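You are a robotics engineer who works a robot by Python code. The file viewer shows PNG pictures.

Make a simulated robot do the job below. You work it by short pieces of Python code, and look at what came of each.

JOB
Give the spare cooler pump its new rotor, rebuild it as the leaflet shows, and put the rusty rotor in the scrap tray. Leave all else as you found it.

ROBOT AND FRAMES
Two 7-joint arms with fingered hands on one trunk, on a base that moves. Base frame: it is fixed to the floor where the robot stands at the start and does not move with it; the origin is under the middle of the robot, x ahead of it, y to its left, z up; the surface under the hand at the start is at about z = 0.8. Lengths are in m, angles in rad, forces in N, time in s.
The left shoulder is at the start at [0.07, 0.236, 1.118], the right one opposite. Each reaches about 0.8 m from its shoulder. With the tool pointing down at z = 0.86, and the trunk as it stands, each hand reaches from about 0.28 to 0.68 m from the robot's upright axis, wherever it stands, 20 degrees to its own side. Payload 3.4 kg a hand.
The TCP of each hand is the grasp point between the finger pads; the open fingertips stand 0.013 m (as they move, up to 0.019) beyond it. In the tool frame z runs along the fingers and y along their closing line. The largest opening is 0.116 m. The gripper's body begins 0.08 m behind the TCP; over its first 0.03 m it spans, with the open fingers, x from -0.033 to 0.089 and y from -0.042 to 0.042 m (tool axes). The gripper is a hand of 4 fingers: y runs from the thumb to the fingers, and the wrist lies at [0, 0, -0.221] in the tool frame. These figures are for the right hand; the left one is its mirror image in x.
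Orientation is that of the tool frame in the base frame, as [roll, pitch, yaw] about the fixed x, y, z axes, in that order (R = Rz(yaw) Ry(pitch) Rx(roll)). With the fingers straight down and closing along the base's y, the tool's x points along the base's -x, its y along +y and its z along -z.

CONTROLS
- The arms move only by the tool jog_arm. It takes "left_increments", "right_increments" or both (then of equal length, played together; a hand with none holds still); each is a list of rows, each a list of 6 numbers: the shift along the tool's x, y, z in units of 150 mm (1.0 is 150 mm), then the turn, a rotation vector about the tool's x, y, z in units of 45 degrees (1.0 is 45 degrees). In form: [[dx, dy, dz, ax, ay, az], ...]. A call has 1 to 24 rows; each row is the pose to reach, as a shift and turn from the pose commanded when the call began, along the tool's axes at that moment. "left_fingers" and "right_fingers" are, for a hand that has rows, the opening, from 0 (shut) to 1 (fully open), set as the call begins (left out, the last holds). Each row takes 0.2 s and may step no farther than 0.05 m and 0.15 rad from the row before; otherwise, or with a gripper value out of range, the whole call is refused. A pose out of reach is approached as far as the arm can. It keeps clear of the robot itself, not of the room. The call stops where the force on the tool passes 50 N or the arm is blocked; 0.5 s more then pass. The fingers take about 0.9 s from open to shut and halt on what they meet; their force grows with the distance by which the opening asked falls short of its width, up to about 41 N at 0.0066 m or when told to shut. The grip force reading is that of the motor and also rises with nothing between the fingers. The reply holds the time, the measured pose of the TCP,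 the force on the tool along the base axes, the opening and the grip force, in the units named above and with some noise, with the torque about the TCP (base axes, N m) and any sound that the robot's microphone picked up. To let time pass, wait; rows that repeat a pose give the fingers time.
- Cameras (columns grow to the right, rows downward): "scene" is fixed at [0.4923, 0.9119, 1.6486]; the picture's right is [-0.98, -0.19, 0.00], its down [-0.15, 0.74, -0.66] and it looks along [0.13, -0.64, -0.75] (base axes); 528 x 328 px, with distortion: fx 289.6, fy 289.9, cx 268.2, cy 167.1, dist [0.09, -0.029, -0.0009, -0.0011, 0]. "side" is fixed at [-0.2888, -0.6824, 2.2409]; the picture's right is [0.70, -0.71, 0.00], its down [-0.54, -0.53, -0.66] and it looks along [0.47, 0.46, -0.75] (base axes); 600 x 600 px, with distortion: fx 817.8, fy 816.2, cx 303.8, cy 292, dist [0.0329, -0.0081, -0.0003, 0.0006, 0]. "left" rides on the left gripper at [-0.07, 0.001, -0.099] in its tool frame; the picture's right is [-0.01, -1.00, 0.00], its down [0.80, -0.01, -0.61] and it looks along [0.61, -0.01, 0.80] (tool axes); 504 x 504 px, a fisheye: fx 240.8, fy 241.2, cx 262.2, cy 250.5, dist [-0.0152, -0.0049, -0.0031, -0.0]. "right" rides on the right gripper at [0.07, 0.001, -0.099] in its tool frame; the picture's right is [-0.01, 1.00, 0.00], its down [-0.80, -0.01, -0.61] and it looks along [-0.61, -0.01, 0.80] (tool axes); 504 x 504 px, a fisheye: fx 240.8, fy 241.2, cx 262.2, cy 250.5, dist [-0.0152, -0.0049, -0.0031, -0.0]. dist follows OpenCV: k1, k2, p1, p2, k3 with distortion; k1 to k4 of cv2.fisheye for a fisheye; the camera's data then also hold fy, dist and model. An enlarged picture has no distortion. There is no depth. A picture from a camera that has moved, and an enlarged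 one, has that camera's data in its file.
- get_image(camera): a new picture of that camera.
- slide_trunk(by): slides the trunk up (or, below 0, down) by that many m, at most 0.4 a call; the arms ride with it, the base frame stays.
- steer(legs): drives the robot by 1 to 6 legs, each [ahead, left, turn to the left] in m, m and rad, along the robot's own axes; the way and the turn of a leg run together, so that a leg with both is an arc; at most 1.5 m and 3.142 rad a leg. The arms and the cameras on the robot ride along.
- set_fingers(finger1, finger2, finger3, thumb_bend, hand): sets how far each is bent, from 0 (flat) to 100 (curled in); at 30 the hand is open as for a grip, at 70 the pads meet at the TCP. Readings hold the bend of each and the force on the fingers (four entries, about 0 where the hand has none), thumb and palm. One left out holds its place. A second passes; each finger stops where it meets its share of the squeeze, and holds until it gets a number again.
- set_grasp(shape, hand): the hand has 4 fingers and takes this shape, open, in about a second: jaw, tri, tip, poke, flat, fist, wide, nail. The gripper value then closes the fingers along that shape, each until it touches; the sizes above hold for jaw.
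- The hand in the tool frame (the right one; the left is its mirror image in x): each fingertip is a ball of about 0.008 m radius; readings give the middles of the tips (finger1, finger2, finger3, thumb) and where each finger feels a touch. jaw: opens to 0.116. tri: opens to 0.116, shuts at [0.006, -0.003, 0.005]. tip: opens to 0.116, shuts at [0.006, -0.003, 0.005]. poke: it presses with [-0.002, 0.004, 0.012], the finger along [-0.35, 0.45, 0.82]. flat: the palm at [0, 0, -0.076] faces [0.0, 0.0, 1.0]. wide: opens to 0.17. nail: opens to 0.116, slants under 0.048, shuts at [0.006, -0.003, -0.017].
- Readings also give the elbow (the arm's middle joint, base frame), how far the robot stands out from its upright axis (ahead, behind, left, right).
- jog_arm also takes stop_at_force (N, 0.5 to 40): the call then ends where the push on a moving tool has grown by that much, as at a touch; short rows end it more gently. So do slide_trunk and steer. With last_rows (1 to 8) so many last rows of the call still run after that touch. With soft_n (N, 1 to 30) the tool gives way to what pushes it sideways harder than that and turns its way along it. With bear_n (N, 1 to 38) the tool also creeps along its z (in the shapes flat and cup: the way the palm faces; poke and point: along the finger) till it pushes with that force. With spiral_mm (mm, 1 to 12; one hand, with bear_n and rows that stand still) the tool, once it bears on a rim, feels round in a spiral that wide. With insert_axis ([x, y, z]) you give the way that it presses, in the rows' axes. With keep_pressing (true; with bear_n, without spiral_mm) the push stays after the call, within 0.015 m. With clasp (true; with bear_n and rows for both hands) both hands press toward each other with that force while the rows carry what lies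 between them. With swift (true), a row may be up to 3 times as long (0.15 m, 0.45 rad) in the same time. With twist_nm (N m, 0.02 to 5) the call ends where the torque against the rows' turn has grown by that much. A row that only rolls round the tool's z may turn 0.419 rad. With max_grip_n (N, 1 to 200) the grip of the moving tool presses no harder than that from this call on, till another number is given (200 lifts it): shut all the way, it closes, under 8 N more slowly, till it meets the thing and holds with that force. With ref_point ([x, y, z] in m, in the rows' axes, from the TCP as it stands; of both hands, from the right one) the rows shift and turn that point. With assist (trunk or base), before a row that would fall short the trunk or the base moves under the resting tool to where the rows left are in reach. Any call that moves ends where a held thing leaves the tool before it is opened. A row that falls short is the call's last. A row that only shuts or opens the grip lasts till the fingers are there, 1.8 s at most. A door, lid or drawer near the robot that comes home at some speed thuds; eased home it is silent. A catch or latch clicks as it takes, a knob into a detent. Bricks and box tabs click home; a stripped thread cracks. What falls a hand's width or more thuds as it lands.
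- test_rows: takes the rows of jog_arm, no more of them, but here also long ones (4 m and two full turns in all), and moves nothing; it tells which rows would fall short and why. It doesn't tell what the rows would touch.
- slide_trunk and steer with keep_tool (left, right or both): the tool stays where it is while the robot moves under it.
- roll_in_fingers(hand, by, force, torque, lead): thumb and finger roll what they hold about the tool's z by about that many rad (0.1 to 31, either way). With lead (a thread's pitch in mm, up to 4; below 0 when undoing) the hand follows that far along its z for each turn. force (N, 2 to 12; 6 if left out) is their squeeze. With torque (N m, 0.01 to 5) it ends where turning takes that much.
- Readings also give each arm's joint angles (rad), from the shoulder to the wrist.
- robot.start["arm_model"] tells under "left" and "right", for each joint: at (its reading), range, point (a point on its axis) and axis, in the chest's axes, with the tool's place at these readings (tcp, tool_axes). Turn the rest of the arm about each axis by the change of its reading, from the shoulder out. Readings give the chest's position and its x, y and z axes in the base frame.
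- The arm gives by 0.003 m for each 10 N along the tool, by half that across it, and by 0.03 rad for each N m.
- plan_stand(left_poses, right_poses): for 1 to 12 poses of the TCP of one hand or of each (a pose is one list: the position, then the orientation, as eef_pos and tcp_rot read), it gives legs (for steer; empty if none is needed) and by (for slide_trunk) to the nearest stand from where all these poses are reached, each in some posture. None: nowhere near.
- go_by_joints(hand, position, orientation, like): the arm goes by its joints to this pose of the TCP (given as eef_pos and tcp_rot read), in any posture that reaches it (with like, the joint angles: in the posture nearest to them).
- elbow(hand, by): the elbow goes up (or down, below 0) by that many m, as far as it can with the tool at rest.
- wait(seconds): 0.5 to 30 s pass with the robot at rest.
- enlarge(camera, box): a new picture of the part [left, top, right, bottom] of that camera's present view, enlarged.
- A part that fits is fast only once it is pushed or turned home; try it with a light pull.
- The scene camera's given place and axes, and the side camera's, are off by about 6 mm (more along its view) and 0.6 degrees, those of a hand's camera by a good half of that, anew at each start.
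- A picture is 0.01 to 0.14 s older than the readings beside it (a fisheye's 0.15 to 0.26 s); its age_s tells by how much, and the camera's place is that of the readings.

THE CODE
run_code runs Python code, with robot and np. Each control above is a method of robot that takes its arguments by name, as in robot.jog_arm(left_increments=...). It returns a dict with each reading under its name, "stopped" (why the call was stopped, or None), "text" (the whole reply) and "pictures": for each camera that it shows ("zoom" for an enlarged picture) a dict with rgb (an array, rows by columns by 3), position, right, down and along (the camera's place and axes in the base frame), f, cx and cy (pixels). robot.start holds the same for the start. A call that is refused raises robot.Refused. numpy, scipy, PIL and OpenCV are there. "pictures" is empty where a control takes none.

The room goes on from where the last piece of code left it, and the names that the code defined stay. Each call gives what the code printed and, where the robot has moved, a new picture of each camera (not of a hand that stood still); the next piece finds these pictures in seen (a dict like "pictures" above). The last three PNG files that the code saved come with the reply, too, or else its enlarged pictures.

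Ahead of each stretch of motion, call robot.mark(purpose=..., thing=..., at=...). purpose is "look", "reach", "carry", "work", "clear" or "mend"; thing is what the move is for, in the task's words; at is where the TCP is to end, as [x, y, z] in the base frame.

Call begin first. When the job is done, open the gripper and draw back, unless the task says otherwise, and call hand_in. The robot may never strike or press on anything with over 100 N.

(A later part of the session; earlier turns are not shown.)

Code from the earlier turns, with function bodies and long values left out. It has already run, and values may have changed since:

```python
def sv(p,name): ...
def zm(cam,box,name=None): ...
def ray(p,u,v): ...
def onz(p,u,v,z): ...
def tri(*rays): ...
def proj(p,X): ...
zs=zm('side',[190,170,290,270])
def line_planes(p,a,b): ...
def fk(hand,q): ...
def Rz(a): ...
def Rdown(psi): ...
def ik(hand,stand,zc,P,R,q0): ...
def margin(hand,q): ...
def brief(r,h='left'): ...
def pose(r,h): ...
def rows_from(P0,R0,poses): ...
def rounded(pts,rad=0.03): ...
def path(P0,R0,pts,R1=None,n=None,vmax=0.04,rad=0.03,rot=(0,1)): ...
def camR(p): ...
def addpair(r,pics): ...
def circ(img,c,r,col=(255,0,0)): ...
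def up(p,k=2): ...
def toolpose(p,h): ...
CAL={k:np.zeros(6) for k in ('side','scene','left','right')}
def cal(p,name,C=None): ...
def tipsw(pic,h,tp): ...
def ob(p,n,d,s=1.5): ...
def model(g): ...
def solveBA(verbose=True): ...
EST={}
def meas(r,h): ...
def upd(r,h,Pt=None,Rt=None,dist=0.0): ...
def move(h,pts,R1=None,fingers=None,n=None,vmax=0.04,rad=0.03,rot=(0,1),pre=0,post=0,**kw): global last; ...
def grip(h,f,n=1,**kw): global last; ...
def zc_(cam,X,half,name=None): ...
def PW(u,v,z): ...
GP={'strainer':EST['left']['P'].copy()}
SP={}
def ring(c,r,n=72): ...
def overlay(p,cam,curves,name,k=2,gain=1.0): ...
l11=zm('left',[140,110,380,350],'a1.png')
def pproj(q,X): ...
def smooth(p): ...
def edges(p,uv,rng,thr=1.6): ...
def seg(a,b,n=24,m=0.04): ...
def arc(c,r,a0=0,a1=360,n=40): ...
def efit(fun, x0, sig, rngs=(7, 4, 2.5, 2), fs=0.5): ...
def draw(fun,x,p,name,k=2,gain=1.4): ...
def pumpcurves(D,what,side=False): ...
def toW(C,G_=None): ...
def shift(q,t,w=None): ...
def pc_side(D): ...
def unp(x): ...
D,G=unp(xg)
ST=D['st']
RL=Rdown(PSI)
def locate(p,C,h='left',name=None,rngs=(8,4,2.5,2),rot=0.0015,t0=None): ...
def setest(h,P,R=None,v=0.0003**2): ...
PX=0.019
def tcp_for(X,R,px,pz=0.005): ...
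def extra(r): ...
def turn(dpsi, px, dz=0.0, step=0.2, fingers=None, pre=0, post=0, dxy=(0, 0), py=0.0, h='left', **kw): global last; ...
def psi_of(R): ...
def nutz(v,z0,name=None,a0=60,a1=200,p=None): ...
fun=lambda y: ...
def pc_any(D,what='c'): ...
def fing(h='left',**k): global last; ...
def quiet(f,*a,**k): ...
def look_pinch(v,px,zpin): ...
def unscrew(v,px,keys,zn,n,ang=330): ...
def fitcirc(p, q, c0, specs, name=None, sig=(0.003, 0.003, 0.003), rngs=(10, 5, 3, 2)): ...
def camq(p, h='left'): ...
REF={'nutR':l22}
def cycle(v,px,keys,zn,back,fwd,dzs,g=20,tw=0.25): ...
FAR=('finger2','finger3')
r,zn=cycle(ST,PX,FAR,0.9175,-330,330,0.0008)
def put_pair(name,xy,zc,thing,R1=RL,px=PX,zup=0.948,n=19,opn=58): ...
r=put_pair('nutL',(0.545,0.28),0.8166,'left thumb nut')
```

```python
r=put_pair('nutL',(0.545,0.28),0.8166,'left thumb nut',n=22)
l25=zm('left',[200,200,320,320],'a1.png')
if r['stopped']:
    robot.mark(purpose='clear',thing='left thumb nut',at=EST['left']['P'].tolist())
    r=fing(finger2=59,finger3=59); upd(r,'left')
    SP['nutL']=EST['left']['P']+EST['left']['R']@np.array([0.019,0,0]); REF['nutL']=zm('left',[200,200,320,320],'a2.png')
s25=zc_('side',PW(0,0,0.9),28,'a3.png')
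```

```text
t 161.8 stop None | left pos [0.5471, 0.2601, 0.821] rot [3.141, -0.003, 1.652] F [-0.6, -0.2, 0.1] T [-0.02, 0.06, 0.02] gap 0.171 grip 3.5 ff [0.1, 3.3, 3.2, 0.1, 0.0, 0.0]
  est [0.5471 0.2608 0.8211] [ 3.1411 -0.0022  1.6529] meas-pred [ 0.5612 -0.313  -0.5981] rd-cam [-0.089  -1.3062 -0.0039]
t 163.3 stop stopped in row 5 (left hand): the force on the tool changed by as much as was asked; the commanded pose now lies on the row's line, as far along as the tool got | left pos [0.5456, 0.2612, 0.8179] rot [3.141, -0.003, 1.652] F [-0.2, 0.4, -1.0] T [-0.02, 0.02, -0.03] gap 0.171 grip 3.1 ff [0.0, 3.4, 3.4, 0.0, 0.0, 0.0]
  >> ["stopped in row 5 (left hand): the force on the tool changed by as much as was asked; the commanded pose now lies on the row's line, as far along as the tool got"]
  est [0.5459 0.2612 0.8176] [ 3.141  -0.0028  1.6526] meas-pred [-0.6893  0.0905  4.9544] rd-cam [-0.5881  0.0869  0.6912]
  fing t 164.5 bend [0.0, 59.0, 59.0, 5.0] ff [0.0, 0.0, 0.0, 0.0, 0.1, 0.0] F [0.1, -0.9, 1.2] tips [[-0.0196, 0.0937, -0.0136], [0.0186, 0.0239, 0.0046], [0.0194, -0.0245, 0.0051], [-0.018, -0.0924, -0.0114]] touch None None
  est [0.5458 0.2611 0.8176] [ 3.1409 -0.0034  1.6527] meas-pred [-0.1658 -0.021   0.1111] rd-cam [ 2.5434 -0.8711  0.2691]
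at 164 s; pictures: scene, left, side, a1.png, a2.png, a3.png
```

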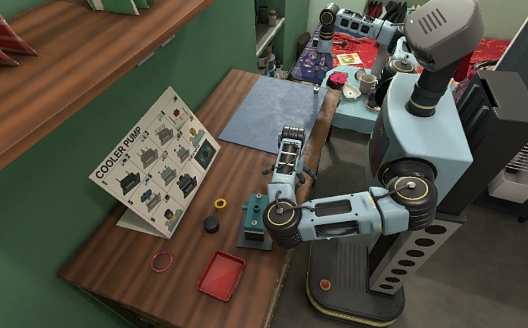

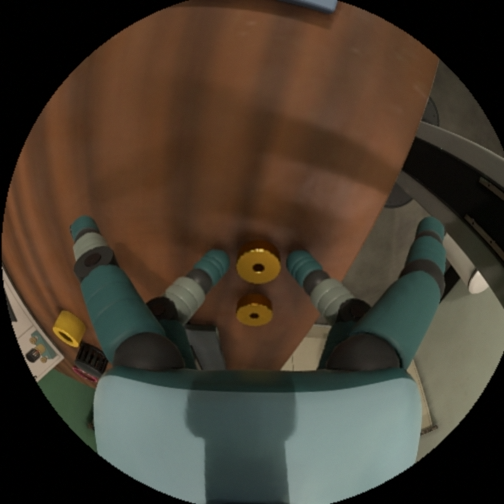

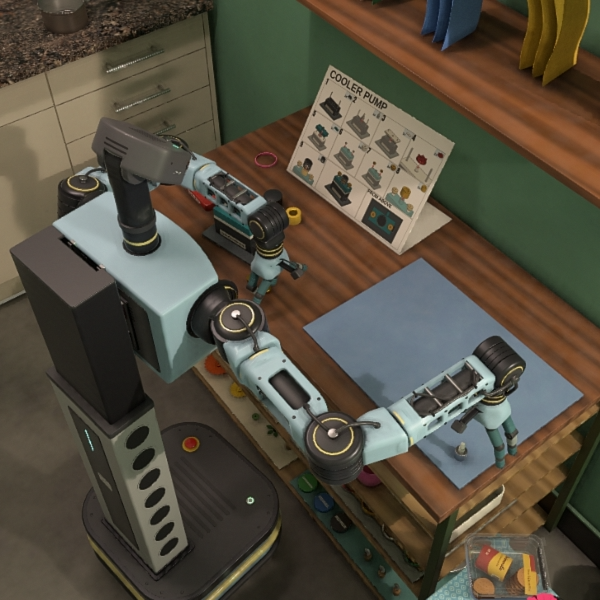

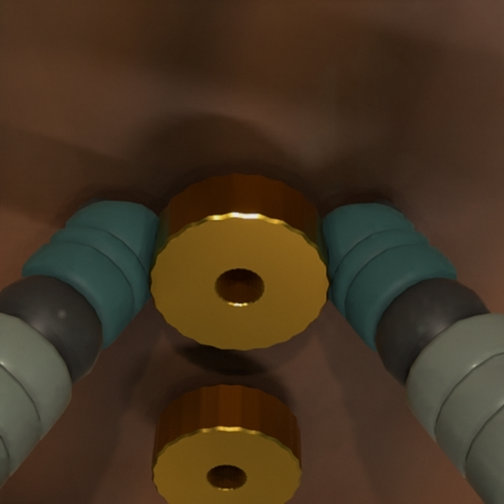

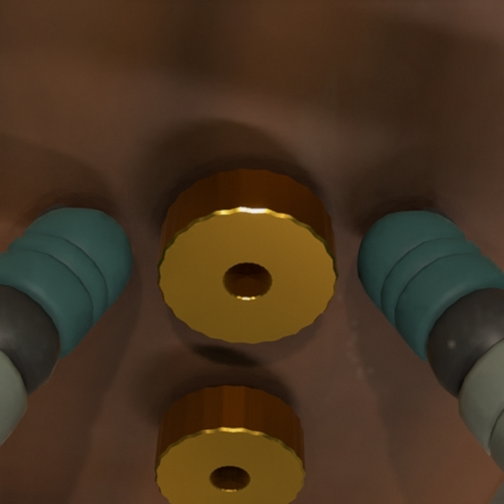

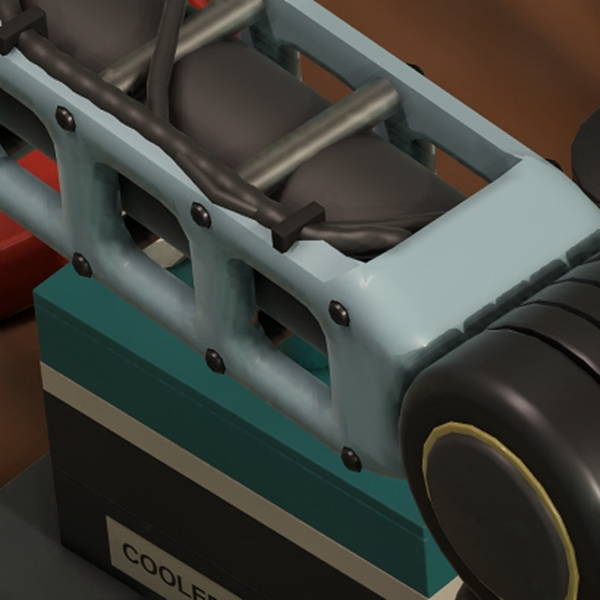

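```python
print(r['left_elbow'])
tg=tcp_for(PW(0,-ST,0.9002),RL,PX)
robot.mark(purpose='reach',thing='right spacer',at=tg.tolist())
p=EST['left']['P']
r=move('left',[(p[0],p[1],0.93),(tg[0],tg[1],0.945),tg],RL,n=13,post=2,rad=0.035)
e,inf,P,R=look_pinch(-ST,PX,0.9002);print(e*1000,inf)
s26=zc_('side',PW(0,-ST,0.90),22,'a1.png');l26=zm('left',[190,190,330,330],'a2.png')
```

```text
[0.5169, 0.5638, 1.0471]
t 167.7 stop None | left pos [0.6284, 0.3815, 0.9047] rot [3.139, -0.001, 1.652] F [-1.1, -0.8, -0.2] T [-0.01, 0.0, 0.0] gap 0.171 grip 0.0 ff [0.0, 0.0, 0.0, 0.1, 0.1, 0.0]
  est [0.6276 0.3821 0.9051] [ 3.141  -0.0006  1.6537] meas-pred [ 0.6223 -0.2747 -0.1523] rd-cam [ 1.2272 -1.0917 -0.6955]
[-0.7456 -1.5767  0.6353] {'n': 241, 'inl': 0.8381742738589212, 'med': 0.21223810820460412}
at 168 s; pictures: scene, left, side, a1.png, a2.png
```

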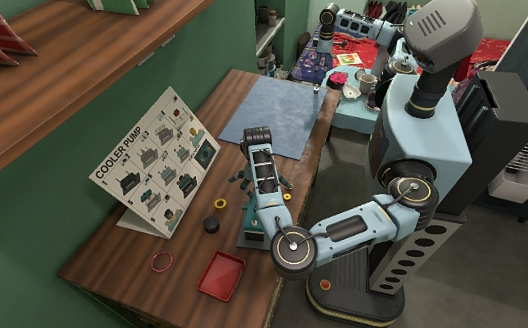

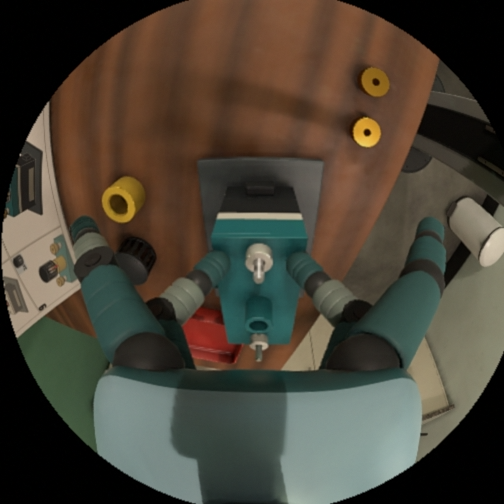

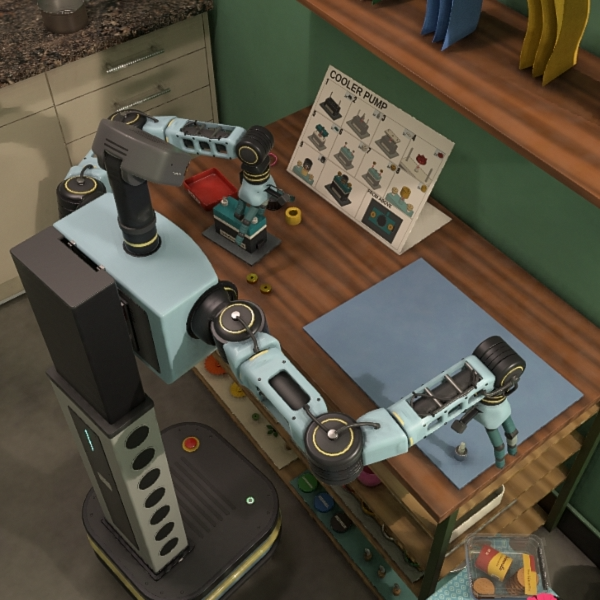

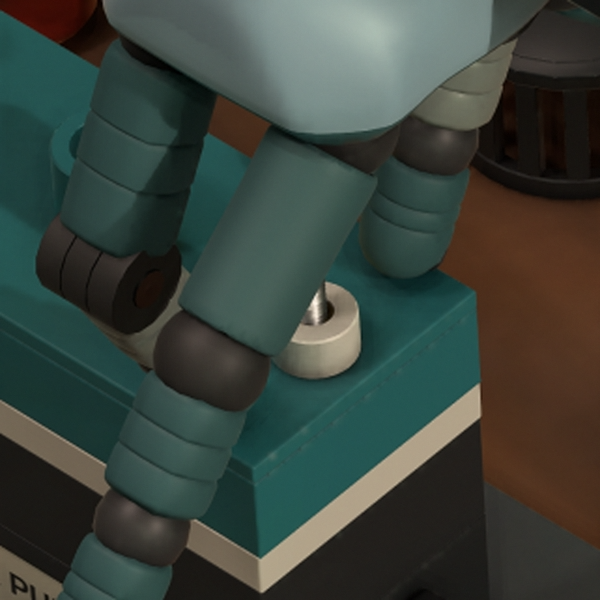

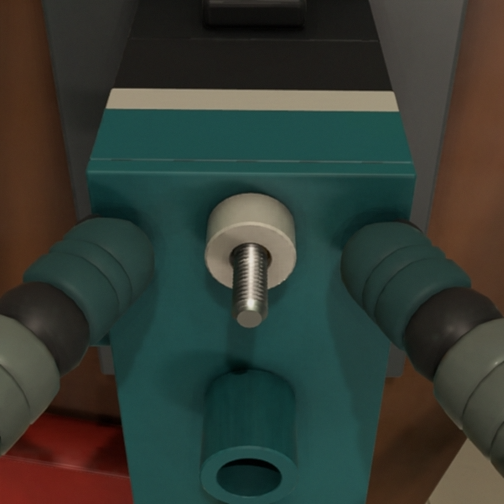

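```python
setest('left',P,R)
r=move('left',[P+e*[1,1,0.5]],n=1)
robot.mark(purpose='work',thing='right spacer: lift it off',at=(P+[0,0,0.032]).tolist())
r=fing(finger2=72,finger3=72)
l27=zm('left',[190,190,330,330],'a1.png')
p0=EST['left']['P'].copy()
r=move('left',[p0+[0,0,0.032]],n=7,post=1)
print(r['left_fingertips'],r.get('left_touch'))
l28=zm('left',[190,190,330,330],'a2.png');s28=zc_('side',PW(0,-ST,0.915),22,'a3.png')
```

```text
t 168.4 stop None | left pos [0.6277, 0.3807, 0.9052] rot [3.141, -0.001, 1.652] F [-0.5, 0.2, -0.6] T [0.03, -0.02, 0.0] gap 0.171 grip 0.0 ff [0.0, 0.0, 0.1, 0.0, 0.1, 0.0]
  est [0.627  0.3819 0.9051] [ 3.141  -0.001   1.6542] meas-pred [-0.5802 -1.5757  0.7082] rd-cam [ 2.2231 -0.0828 -0.7528]
  fing t 169.5 bend [0.0, 66.0, 66.0, 5.0] ff [0.1, 5.1, 5.3, 0.1, 0.0, 0.0] F [0.0, 0.2, 2.9] tips [[-0.0196, 0.0937, -0.0136], [0.0194, 0.0143, 0.0052], [0.0195, -0.0145, 0.0047], [-0.018, -0.0924, -0.0114]] touch [None, [0.0194, 0.0083, 0.0057], [0.0196, -0.0089, 0.0069], None] None
t 171.3 stop None | left pos [0.6271, 0.3805, 0.937] rot [3.139, -0.001, 1.652] F [-0.2, 0.2, 1.1] T [-0.02, -0.01, 0.0] gap 0.171 grip 4.6 ff [0.0, 4.3, 4.5, 0.0, 0.0, 0.0]
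  est [0.6268 0.3814 0.9371] [ 3.1404 -0.0014  1.6539] meas-pred [-0.4863 -1.2561  0.1786] rd-cam [ 1.1483 -0.2724 -0.4755]
[[-0.0196, 0.0937, -0.0136], [0.0194, 0.0143, 0.0052], [0.0195, -0.0145, 0.0047], [-0.018, -0.0924, -0.0114]] [None, [0.0201, 0.0074, 0.006], [0.0199, -0.0076, 0.0063], None]
at 171 s; pictures: scene, left, side, a1.png, a2.png, a3.png
```

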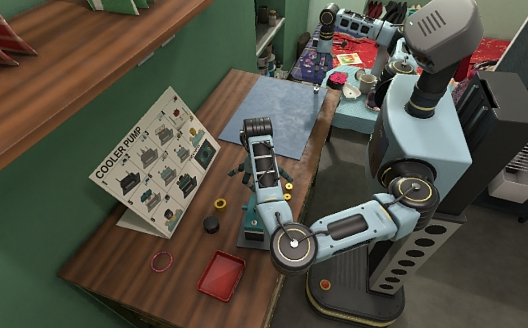

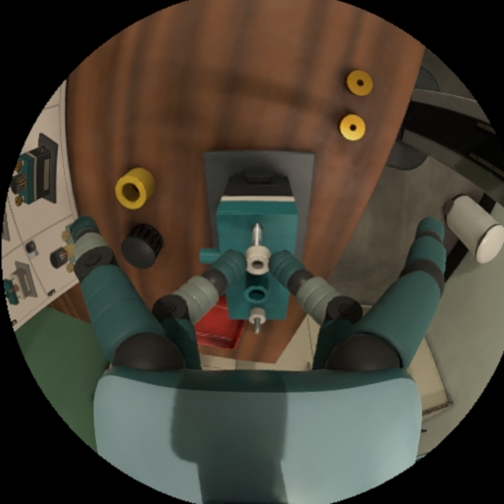

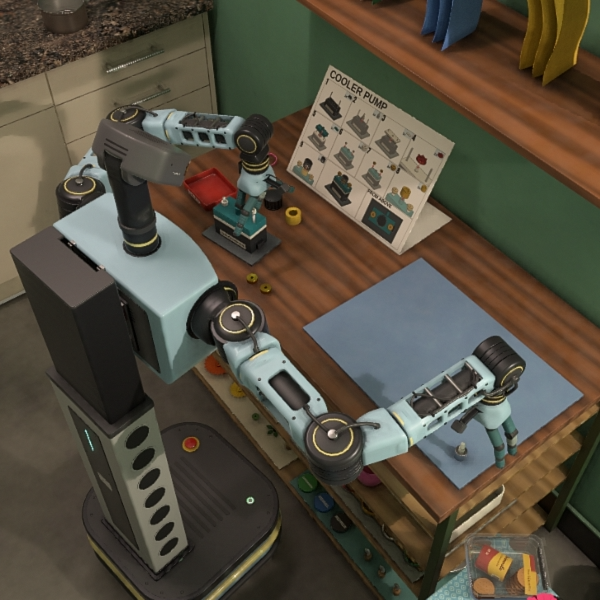

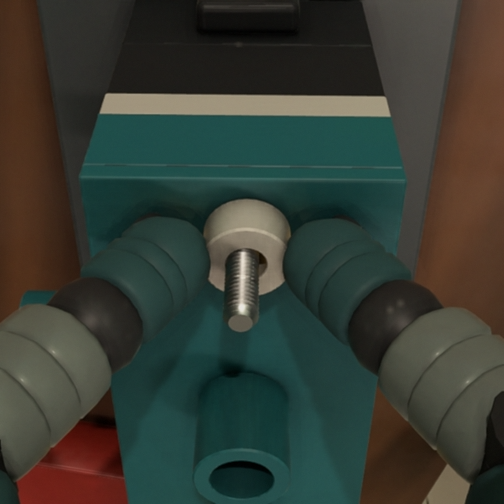

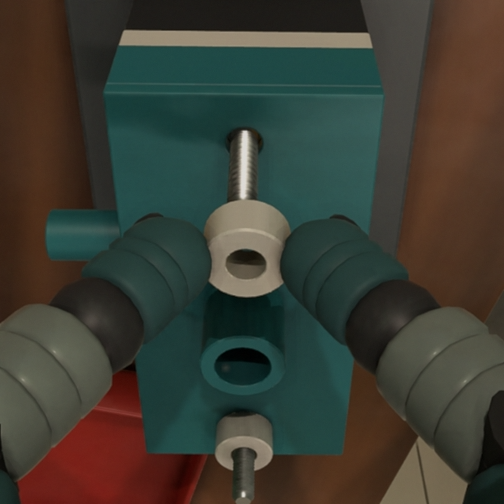

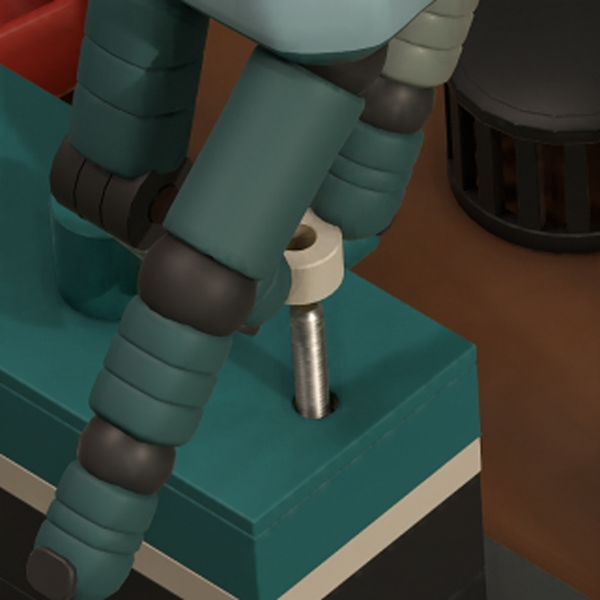

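```python
REF['spacer_on']=l27;REF['spacer_up']=l28
r=put_pair('spR',(0.545,0.24),0.8155,'right spacer',n=13,zup=0.944)
print(r['left_elbow'])
l29=zm('left',[190,190,330,330],'a1.png')
if r['stopped']:
    robot.mark(purpose='clear',thing='right spacer',at=EST['left']['P'].tolist())
    r=fing(finger2=61,finger3=61); upd(r,'left')
    SP['spR']=EST['left']['P']+EST['left']['R']@np.array([0.019,0,0]); REF['spR']=zm('left',[190,190,330,330],'a2.png')
```

```text
t 174.4 stop None | left pos [0.5476, 0.2202, 0.8201] rot [3.138, 0.003, 1.653] F [-0.1, -1.4, 0.2] T [0.03, 0.01, 0.01] gap 0.171 grip 3.8 ff [0.1, 4.0, 4.2, 0.0, 0.0, 0.0]
  est [0.5466 0.2205 0.8206] [3.1403 0.0018 1.654 ] meas-pred [-0.0245 -0.6753  0.1629] rd-cam [ 2.0824 -0.3816 -1.1259]
t 176.2 stop stopped in row 6 (left hand): the force on the tool changed by as much as was asked; the commanded pose now lies on the row's line, as far along as the tool got | left pos [0.5473, 0.219, 0.8143] rot [3.138, 0.003, 1.653] F [0.6, 0.0, 0.6] T [-0.03, -0.02, -0.03] gap 0.171 grip 4.4 ff [0.1, 4.2, 4.2, 0.0, 0.0, 0.1]
  >> ["stopped in row 6 (left hand): the force on the tool changed by as much as was asked; the commanded pose now lies on the row's line, as far along as the tool got"]
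  est [0.5466 0.2193 0.8149] [3.1399 0.0026 1.6538] meas-pred [ 0.0402 -1.7331  3.4215] rd-cam [ 1.3529 -0.666  -1.2429]
[0.5232, 0.5257, 1.0442]
  fing t 177.0 bend [0.0, 61.0, 61.0, 5.0] ff [0.0, 0.1, 0.0, 0.0, 0.0, 0.1] F [1.1, 0.3, 0.3] tips [[-0.0196, 0.0937, -0.0136], [0.0192, 0.0208, 0.0053], [0.0185, -0.02, 0.0038], [-0.018, -0.0924, -0.0114]] touch None None
  est [0.5465 0.2202 0.8147] [3.1394 0.0029 1.6536] meas-pred [-0.1905  1.6234 -0.3561] rd-cam [ 0.9339  0.4873 -0.5307]
at 177 s; pictures: scene, left, side, a1.png, a2.png
```

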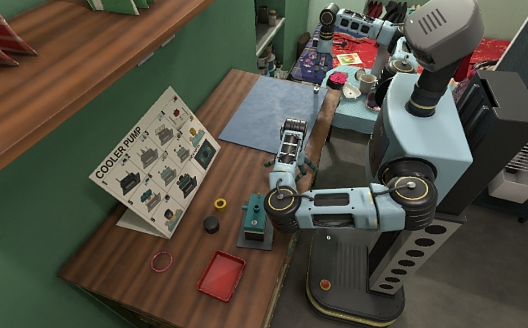

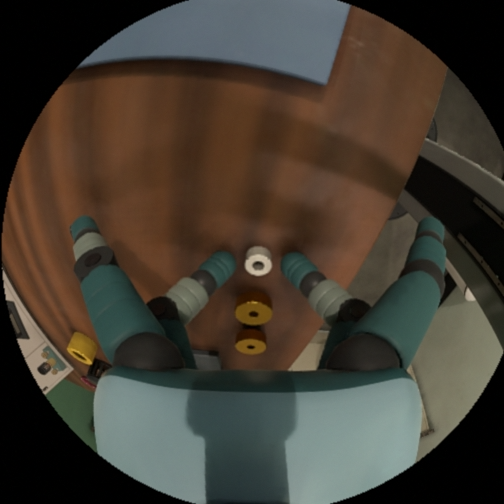

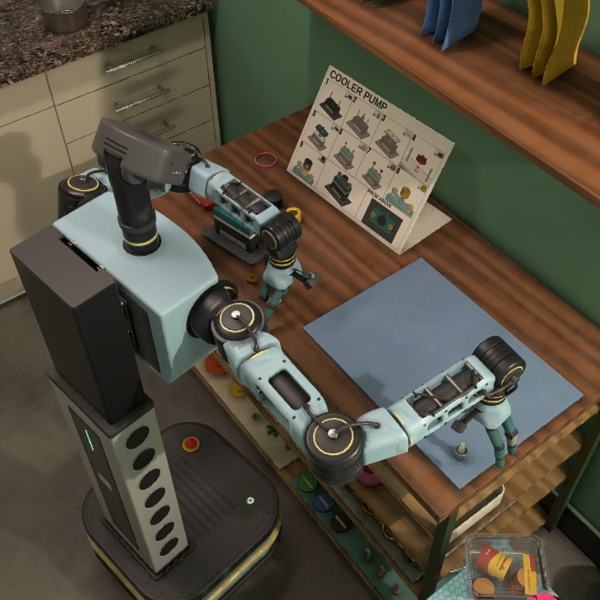

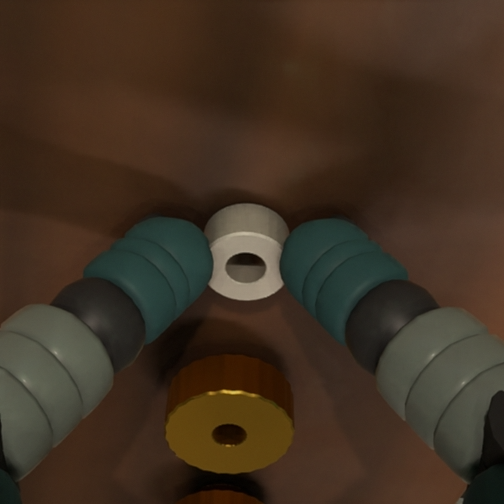

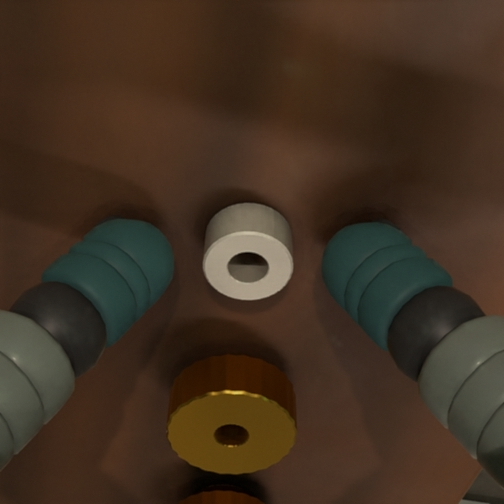

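```python
G['cy']-=0.0006; CAL['side'][:3]+=camR(zs).T@np.array([0,-0.0006,0])
tg=tcp_for(PW(0,ST,0.9002),RL,PX)
robot.mark(purpose='reach',thing='left spacer',at=tg.tolist())
p=EST['left']['P']
r=move('left',[(p[0],p[1],0.93),(tg[0],tg[1]-0.01,0.95),tg+[0,0,0.015]],RL,n=15,post=1,rad=0.035)
e,inf,P,R=look_pinch(ST,PX,0.9002);print(e*1000,inf)
if inf['inl']>0.7 and np.abs(e[:2]).max()<0.004:
    setest('left',P,R)
    r=move('left',[P+e-[0,0,0.0003]],n=3,post=1)
    e,inf,P,R=look_pinch(ST,PX,0.9002);print(e*1000,inf)
l30=zm('left',[190,190,330,330],'a2.png')
```

```text
t 180.5 stop None | left pos [0.6196, 0.4766, 0.9199] rot [-3.142, 0.001, 1.653] F [-0.3, -0.2, -0.6] T [-0.03, 0.0, 0.03] gap 0.171 grip 0.1 ff [0.0, 0.0, 0.0, 0.0, 0.0, 0.0]
  est [0.6182 0.4774 0.9207] [-3.1412  0.0003  1.653 ] meas-pred [-1.1519  0.5963  0.5483] rd-cam [ 3.0988 -1.8547 -1.6966]
[ -0.2669  -0.0456 -15.6963] {'n': 139, 'inl': 0.9424460431654677, 'med': 0.1921704416814764}
t 181.4 stop None | left pos [0.6194, 0.4765, 0.9039] rot [-3.142, 0.001, 1.653] F [1.0, 0.1, 2.1] T [0.06, -0.06, 0.0] gap 0.171 grip 1.1 ff [0.0, 2.0, 0.0, 0.1, 0.0, 0.0]
  est [0.6193 0.4768 0.9047] [-3.1394  0.0002  1.6519] meas-pred [ 0.426  -0.3278 -0.6636] rd-cam [-0.3813 -0.2007 -0.6743]
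[ 0.2821 -0.3668 -2.875 ] {'n': 134, 'inl': 0.8880597014925373, 'med': 0.22995817816752995}
at 181 s; pictures: scene, left, side, a2.png
```

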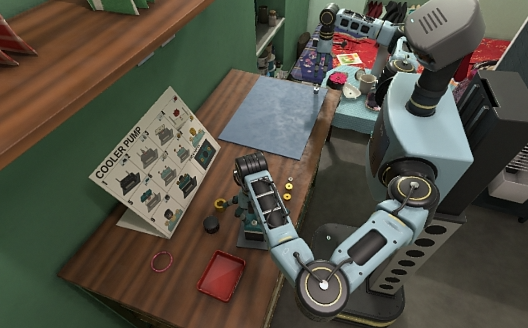

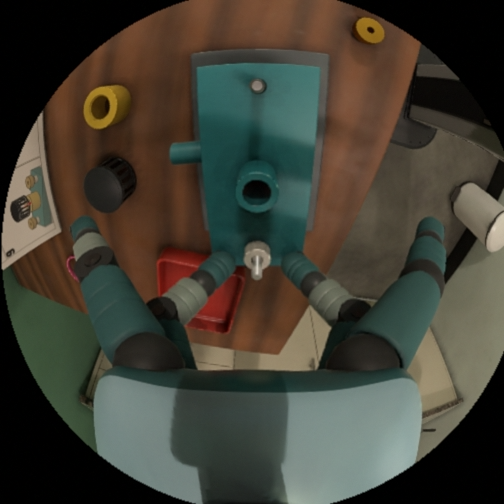

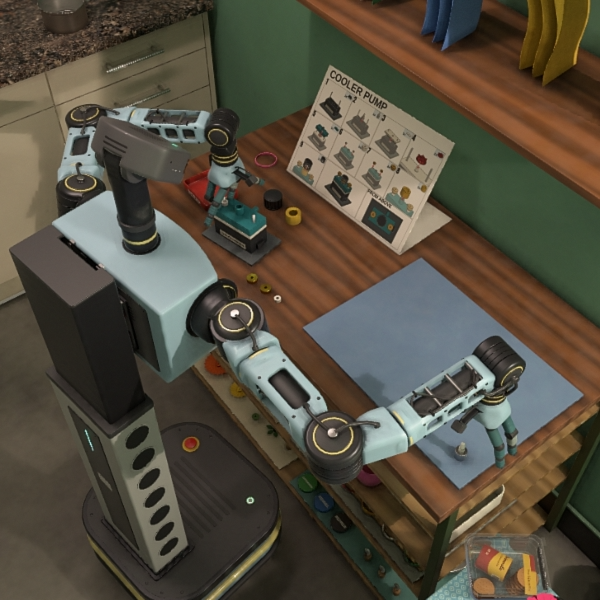

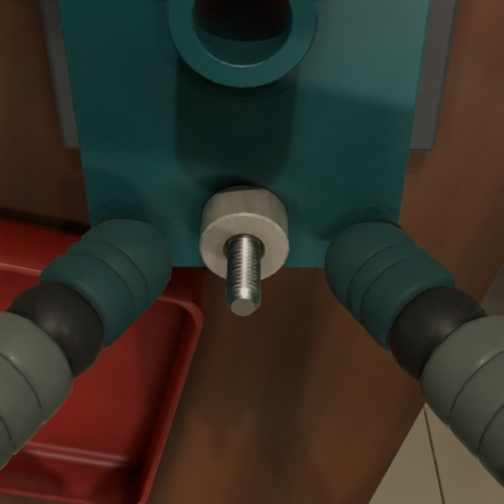

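```python
robot.mark(purpose='work',thing='left spacer: lift it off',at=(EST['left']['P']+[0,0,0.032]).tolist())
r=fing(finger2=72,finger3=72)
l31=zm('left',[190,190,330,330],'a1.png')
p0=EST['left']['P'].copy()
r=move('left',[p0+[0,0,0.033]],n=7,post=1)
print(r['left_fingertips'],r.get('left_touch'))
l32=zm('left',[190,190,330,330],'a2.png')
```

```text
fing t 182.7 bend [0.0, 65.0, 66.0, 5.0] ff [0.0, 3.1, 8.3, 0.0, 0.0, 0.0] F [-1.8, 0.5, 6.2] tips [[-0.0196, 0.0937, -0.0136], [0.0191, 0.0141, 0.0062], [0.0192, -0.0129, 0.0057], [-0.018, -0.0924, -0.0114]] touch [None, [0.0183, 0.0104, 0.0066], [0.0179, -0.0123, 0.0117], None] None
t 184.6 stop None | left pos [0.6189, 0.4768, 0.9379] rot [3.14, 0.0, 1.651] F [0.0, -0.8, 0.1] T [0.02, -0.02, -0.01] gap 0.171 grip 2.1 ff [0.1, 2.3, 2.2, 0.0, 0.1, 0.1]
  est [0.6191 0.4768 0.9376] [-3.14    0.0003  1.6518] meas-pred [-0.6181 -0.0614 -0.3402] rd-cam [0.4452 0.0681 1.0868]
[[-0.0196, 0.0937, -0.0136], [0.0191, 0.0141, 0.0062], [0.0189, -0.0136, 0.0068], [-0.018, -0.0924, -0.0114]] [None, [0.0168, 0.0081, 0.0073], [0.0194, -0.0066, 0.0074], None]
at 185 s; pictures: scene, left, side, a1.png, a2.png
```

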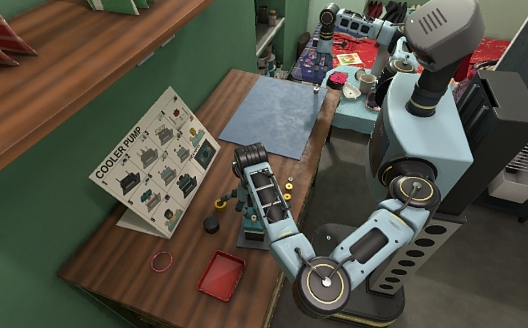

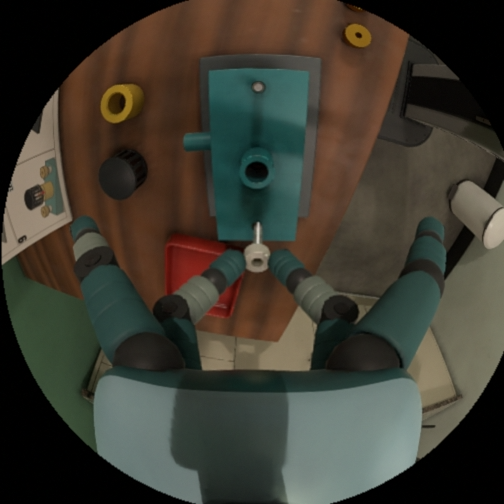

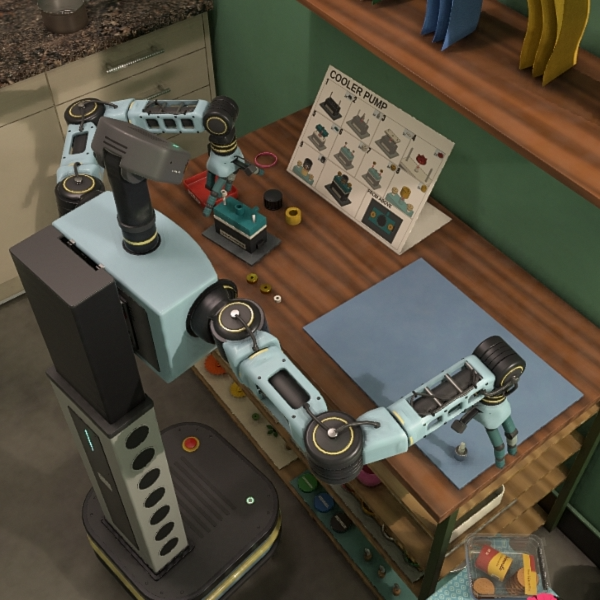

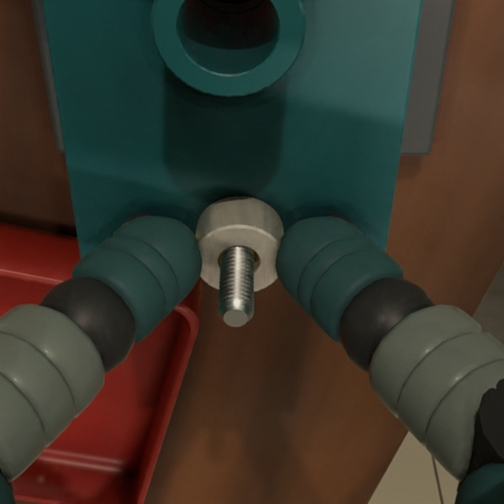

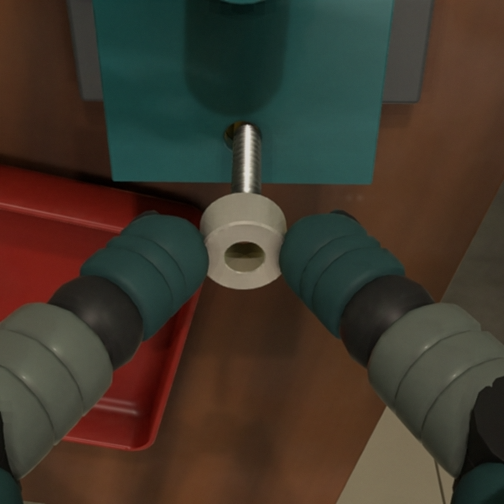

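```python
r=put_pair('spL',(0.545,0.203),0.8158,'left spacer',n=17,zup=0.946)
print(r['left_elbow'])
l33=zm('left',[190,190,330,330],'a1.png')
if r['stopped']:
    robot.mark(purpose='clear',thing='left spacer',at=EST['left']['P'].tolist())
    r=fing(finger2=61,finger3=61); upd(r,'left')
    SP['spL']=EST['left']['P']+EST['left']['R']@np.array([0.019,0,0]); REF['spL']=zm('left',[190,190,330,330],'a2.png')
# outlet position
P,R,q,x,inf=locate(l11,pumpcurves(D,'cpwRL'))
for uv in [(151,267),(151,294),(190,267),(190,294)]:
    X=onz(q,*uv,0.8805);print(Rz(-G['yaw'])@(X-PW(0,0,0)))
```

```text
t 188.5 stop None | left pos [0.5474, 0.1843, 0.8194] rot [-3.14, 0.001, 1.662] F [0.3, 0.2, -1.0] T [-0.02, 0.04, 0.04] gap 0.171 grip 2.4 ff [0.0, 2.2, 2.2, 0.0, 0.0, 0.0]
  est [0.5465 0.1847 0.8202] [-3.1398  0.0012  1.659 ] meas-pred [-0.0868  0.7335 -0.6926] rd-cam [ 1.8069 -0.9992 -1.4149]
t 190.0 stop stopped in row 5 (left hand): the force on the tool changed by as much as was asked; the commanded pose now lies on the row's line, as far along as the tool got | left pos [0.5471, 0.184, 0.816] rot [-3.14, 0.001, 1.662] F [-0.8, 0.0, 0.0] T [0.01, 0.01, 0.0] gap 0.171 grip 1.9 ff [0.1, 2.3, 2.4, 0.1, 0.0, 0.0]
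  >> ["stopped in row 5 (left hand): the force on the tool changed by as much as was asked; the commanded pose now lies on the row's line, as far along as the tool got"]
  est [0.5467 0.1841 0.8157] [-3.1399  0.0011  1.6603] meas-pred [0.1003 0.0712 3.9122] rd-cam [ 0.8328 -0.2747  0.5756]
[0.5283, 0.488, 1.059]
  fing t 191.1 bend [0.0, 61.0, 61.0, 5.0] ff [0.1, 0.0, 0.0, 0.1, 0.0, 0.0] F [-0.2, -0.7, -0.9] tips [[-0.0196, 0.0937, -0.0136], [0.0188, 0.0207, 0.0049], [0.0201, -0.0214, 0.0046], [-0.018, -0.0924, -0.0114]] touch None None
  est [0.547  0.1841 0.8155] [-3.14    0.0012  1.6608] meas-pred [ 0.526  -0.0735 -0.3686] rd-cam [ 0.7808 -0.5276  0.7128]
[ 0.0481 -0.0202  0.8805]
[ 0.0504 -0.0049  0.8805]
[ 0.0303 -0.0205  0.8805]
[ 0.0316 -0.0052  0.8805]
at 191 s; pictures: scene, left, side, a1.png, a2.png
```

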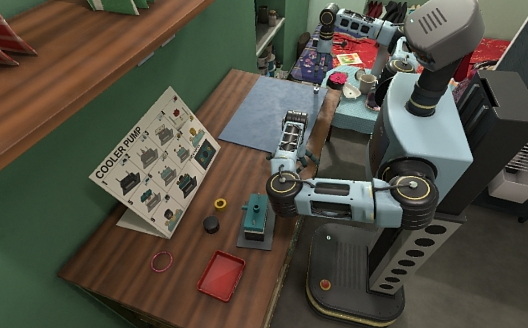

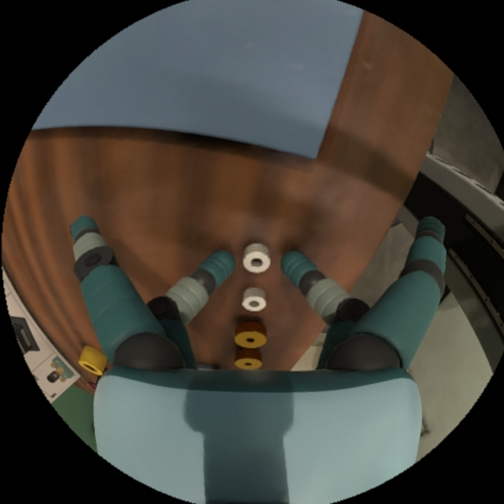

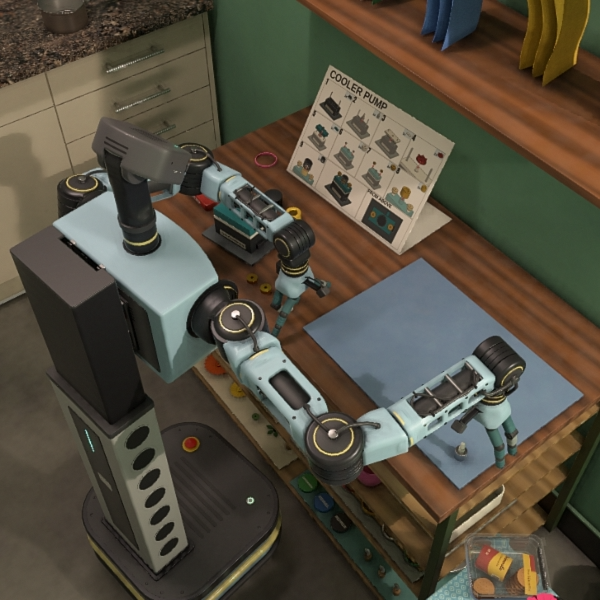

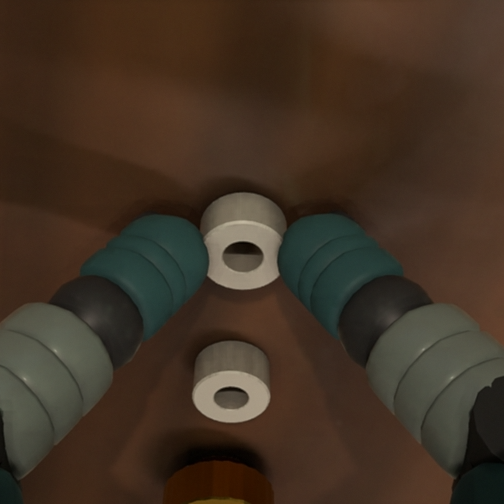

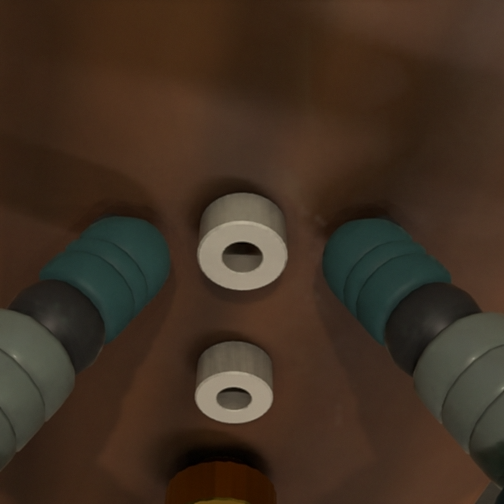

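```python
VC=-0.0118
tg=PW(0,VC,0.887)
robot.mark(purpose='reach',thing='pump cover',at=tg.tolist())
p=EST['left']['P']
r=move('left',[(p[0],p[1],0.90),(tg[0]-0.015,tg[1]-0.08,0.955),(tg[0],tg[1],0.955),tg+[0,0,0.022]],RL,n=15,post=2,rad=0.035,fingers=0.68,max_grip_n=12)
print(r['left_fingertips'])
l34=zm('left',[130,110,390,370])
P,R,q,x,inf=locate(l34,pumpcurves(D,'cpw'),name='a1.png');print(P-tg,x*1000,inf)
```

```text
t 194.6 stop None | left pos [0.6241, 0.4356, 0.9106] rot [3.141, -0.003, 1.654] F [0.2, 0.0, -0.4] T [0.01, 0.0, -0.01] gap 0.0788 grip 0.2 ff [0.1, 0.0, 0.1, 0.0, 0.1, 0.0]
  est [0.6232 0.4363 0.9097] [-3.1415 -0.001   1.6534] meas-pred [ 0.6908 -0.2572  0.8581] rd-cam [ 1.6517 -1.2871  1.4839]
[[-0.0196, 0.0481, 0.0045], [0.0185, 0.0468, 0.0048], [0.0202, -0.0468, 0.0049], [-0.0185, -0.0466, 0.0054]]
[ 0.0002 -0.0003  0.0244] [ 0.6653 -0.5524  2.3844 -1.1856 -0.4484  4.658 ] {'n': 242, 'inl': 0.8636363636363636, 'med': 0.29129073428484437}
at 195 s; pictures: scene, left, side, a1.png
```

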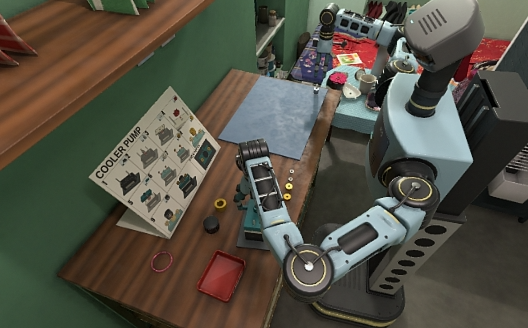

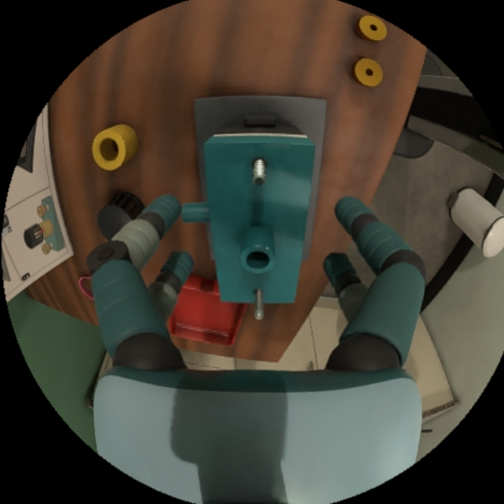

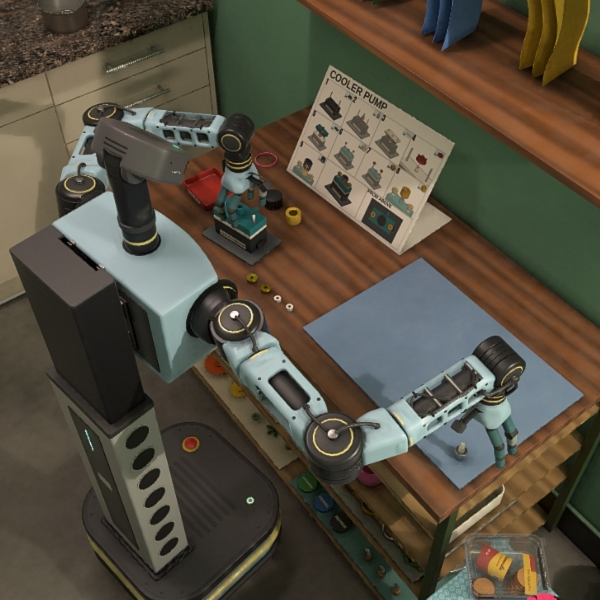

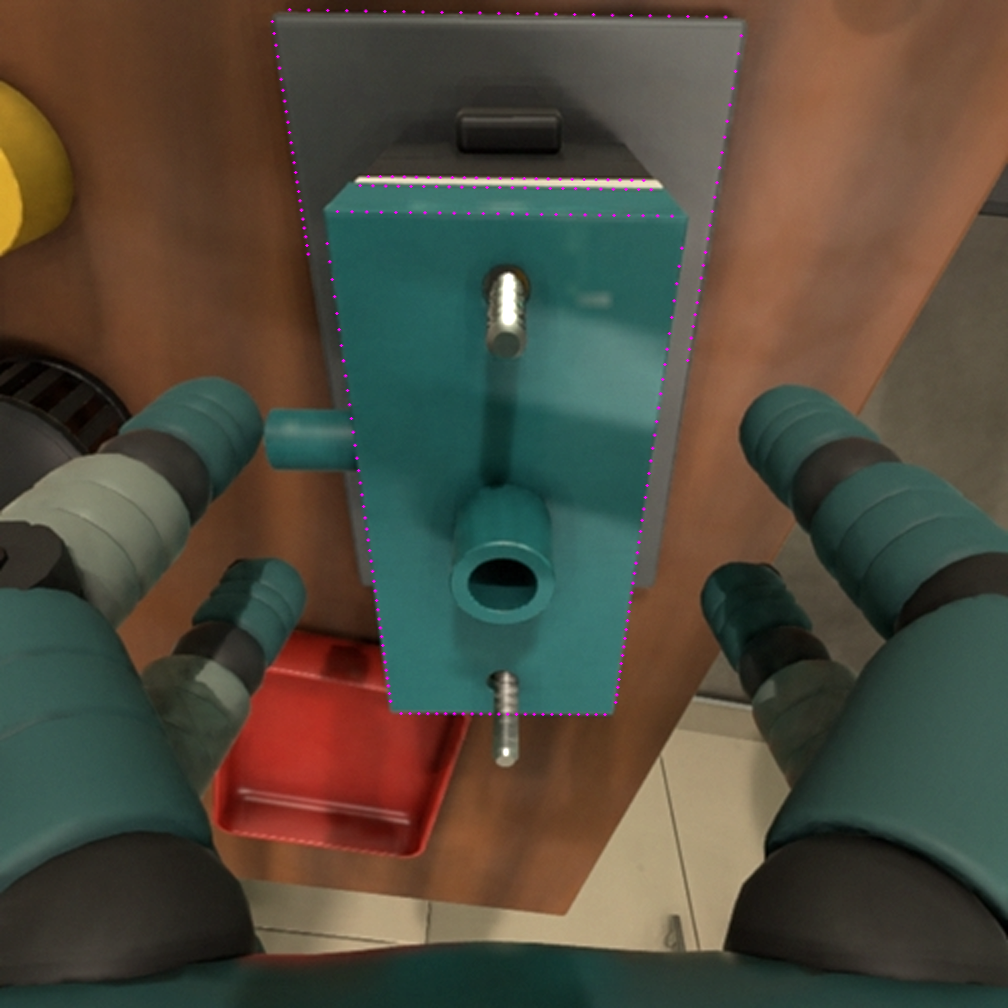

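```python
p0=EST['left']['P'].copy()
r=move('left',[p0+[-0.0003,0.0003,-0.0232]],n=4)
r=grip('left',0.3)
GP['cover']=EST['left']['P'].copy()
l35=zm('left',[130,110,390,370],'a1.png')
robot.mark(purpose='work',thing='pump cover: lift it off',at=(GP['cover']+[0,0,0.055]).tolist())
if min(r['left_finger forces'][i] for i in (0,1,2,4))>1.5:
    r=move('left',[EST['left']['P']+[0,0,0.055]],n=10,post=2,stop_at_force=7)
l36=zm('left',[130,110,390,370],'a2.png');s36=zc_('side',PW(0,0,0.905),36,'a3.png')
```

```text
t 195.9 stop None | left pos [0.6226, 0.4361, 0.8861] rot [-3.14, -0.003, 1.654] F [0.2, -0.8, 0.5] T [0.01, 0.04, 0.01] gap 0.0788 grip 0.0 ff [0.0, 0.0, 0.1, 0.1, 0.0, 0.0]
  est [0.6227 0.4366 0.8865] [-3.1408 -0.0016  1.6532] meas-pred [-0.3625 -0.0154 -0.0567] rd-cam [ 0.1942 -0.9373 -0.7326]
t 197.1 stop None | left pos [0.6226, 0.4361, 0.8859] rot [3.141, -0.003, 1.654] F [0.7, 0.0, -0.5] T [0.01, 0.02, 0.02] gap 0.0523 grip 12.4 ff [10.9, 11.2, 10.6, 0.1, 11.4, 0.0]
  tips [[-0.019, 0.0351, 0.0053], [0.0189, 0.0355, 0.0046], [0.0193, -0.0332, 0.0054], [-0.0174, -0.0324, 0.0042]]
  est [0.6226 0.4366 0.8864] [-3.1408 -0.0019  1.6531] meas-pred [-0.1033 -0.0043 -0.2266] rd-cam [ 0.0524 -0.9434 -0.7339]
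t 200.1 stop None | left pos [0.6239, 0.4368, 0.9404] rot [3.141, -0.003, 1.654] F [0.0, -0.4, -1.9] T [0.02, -0.01, 0.05] gap 0.0523 grip 12.1 ff [11.0, 11.1, 10.7, 0.0, 11.6, 0.0]
  est [0.6227 0.4365 0.9411] [-3.1409 -0.0017  1.653 ] meas-pred [ 0.2073 -0.0683 -0.7222] rd-cam [ 2.111   0.5878 -0.5674]
at 200 s; pictures: scene, left, side, a1.png, a2.png, a3.png
```

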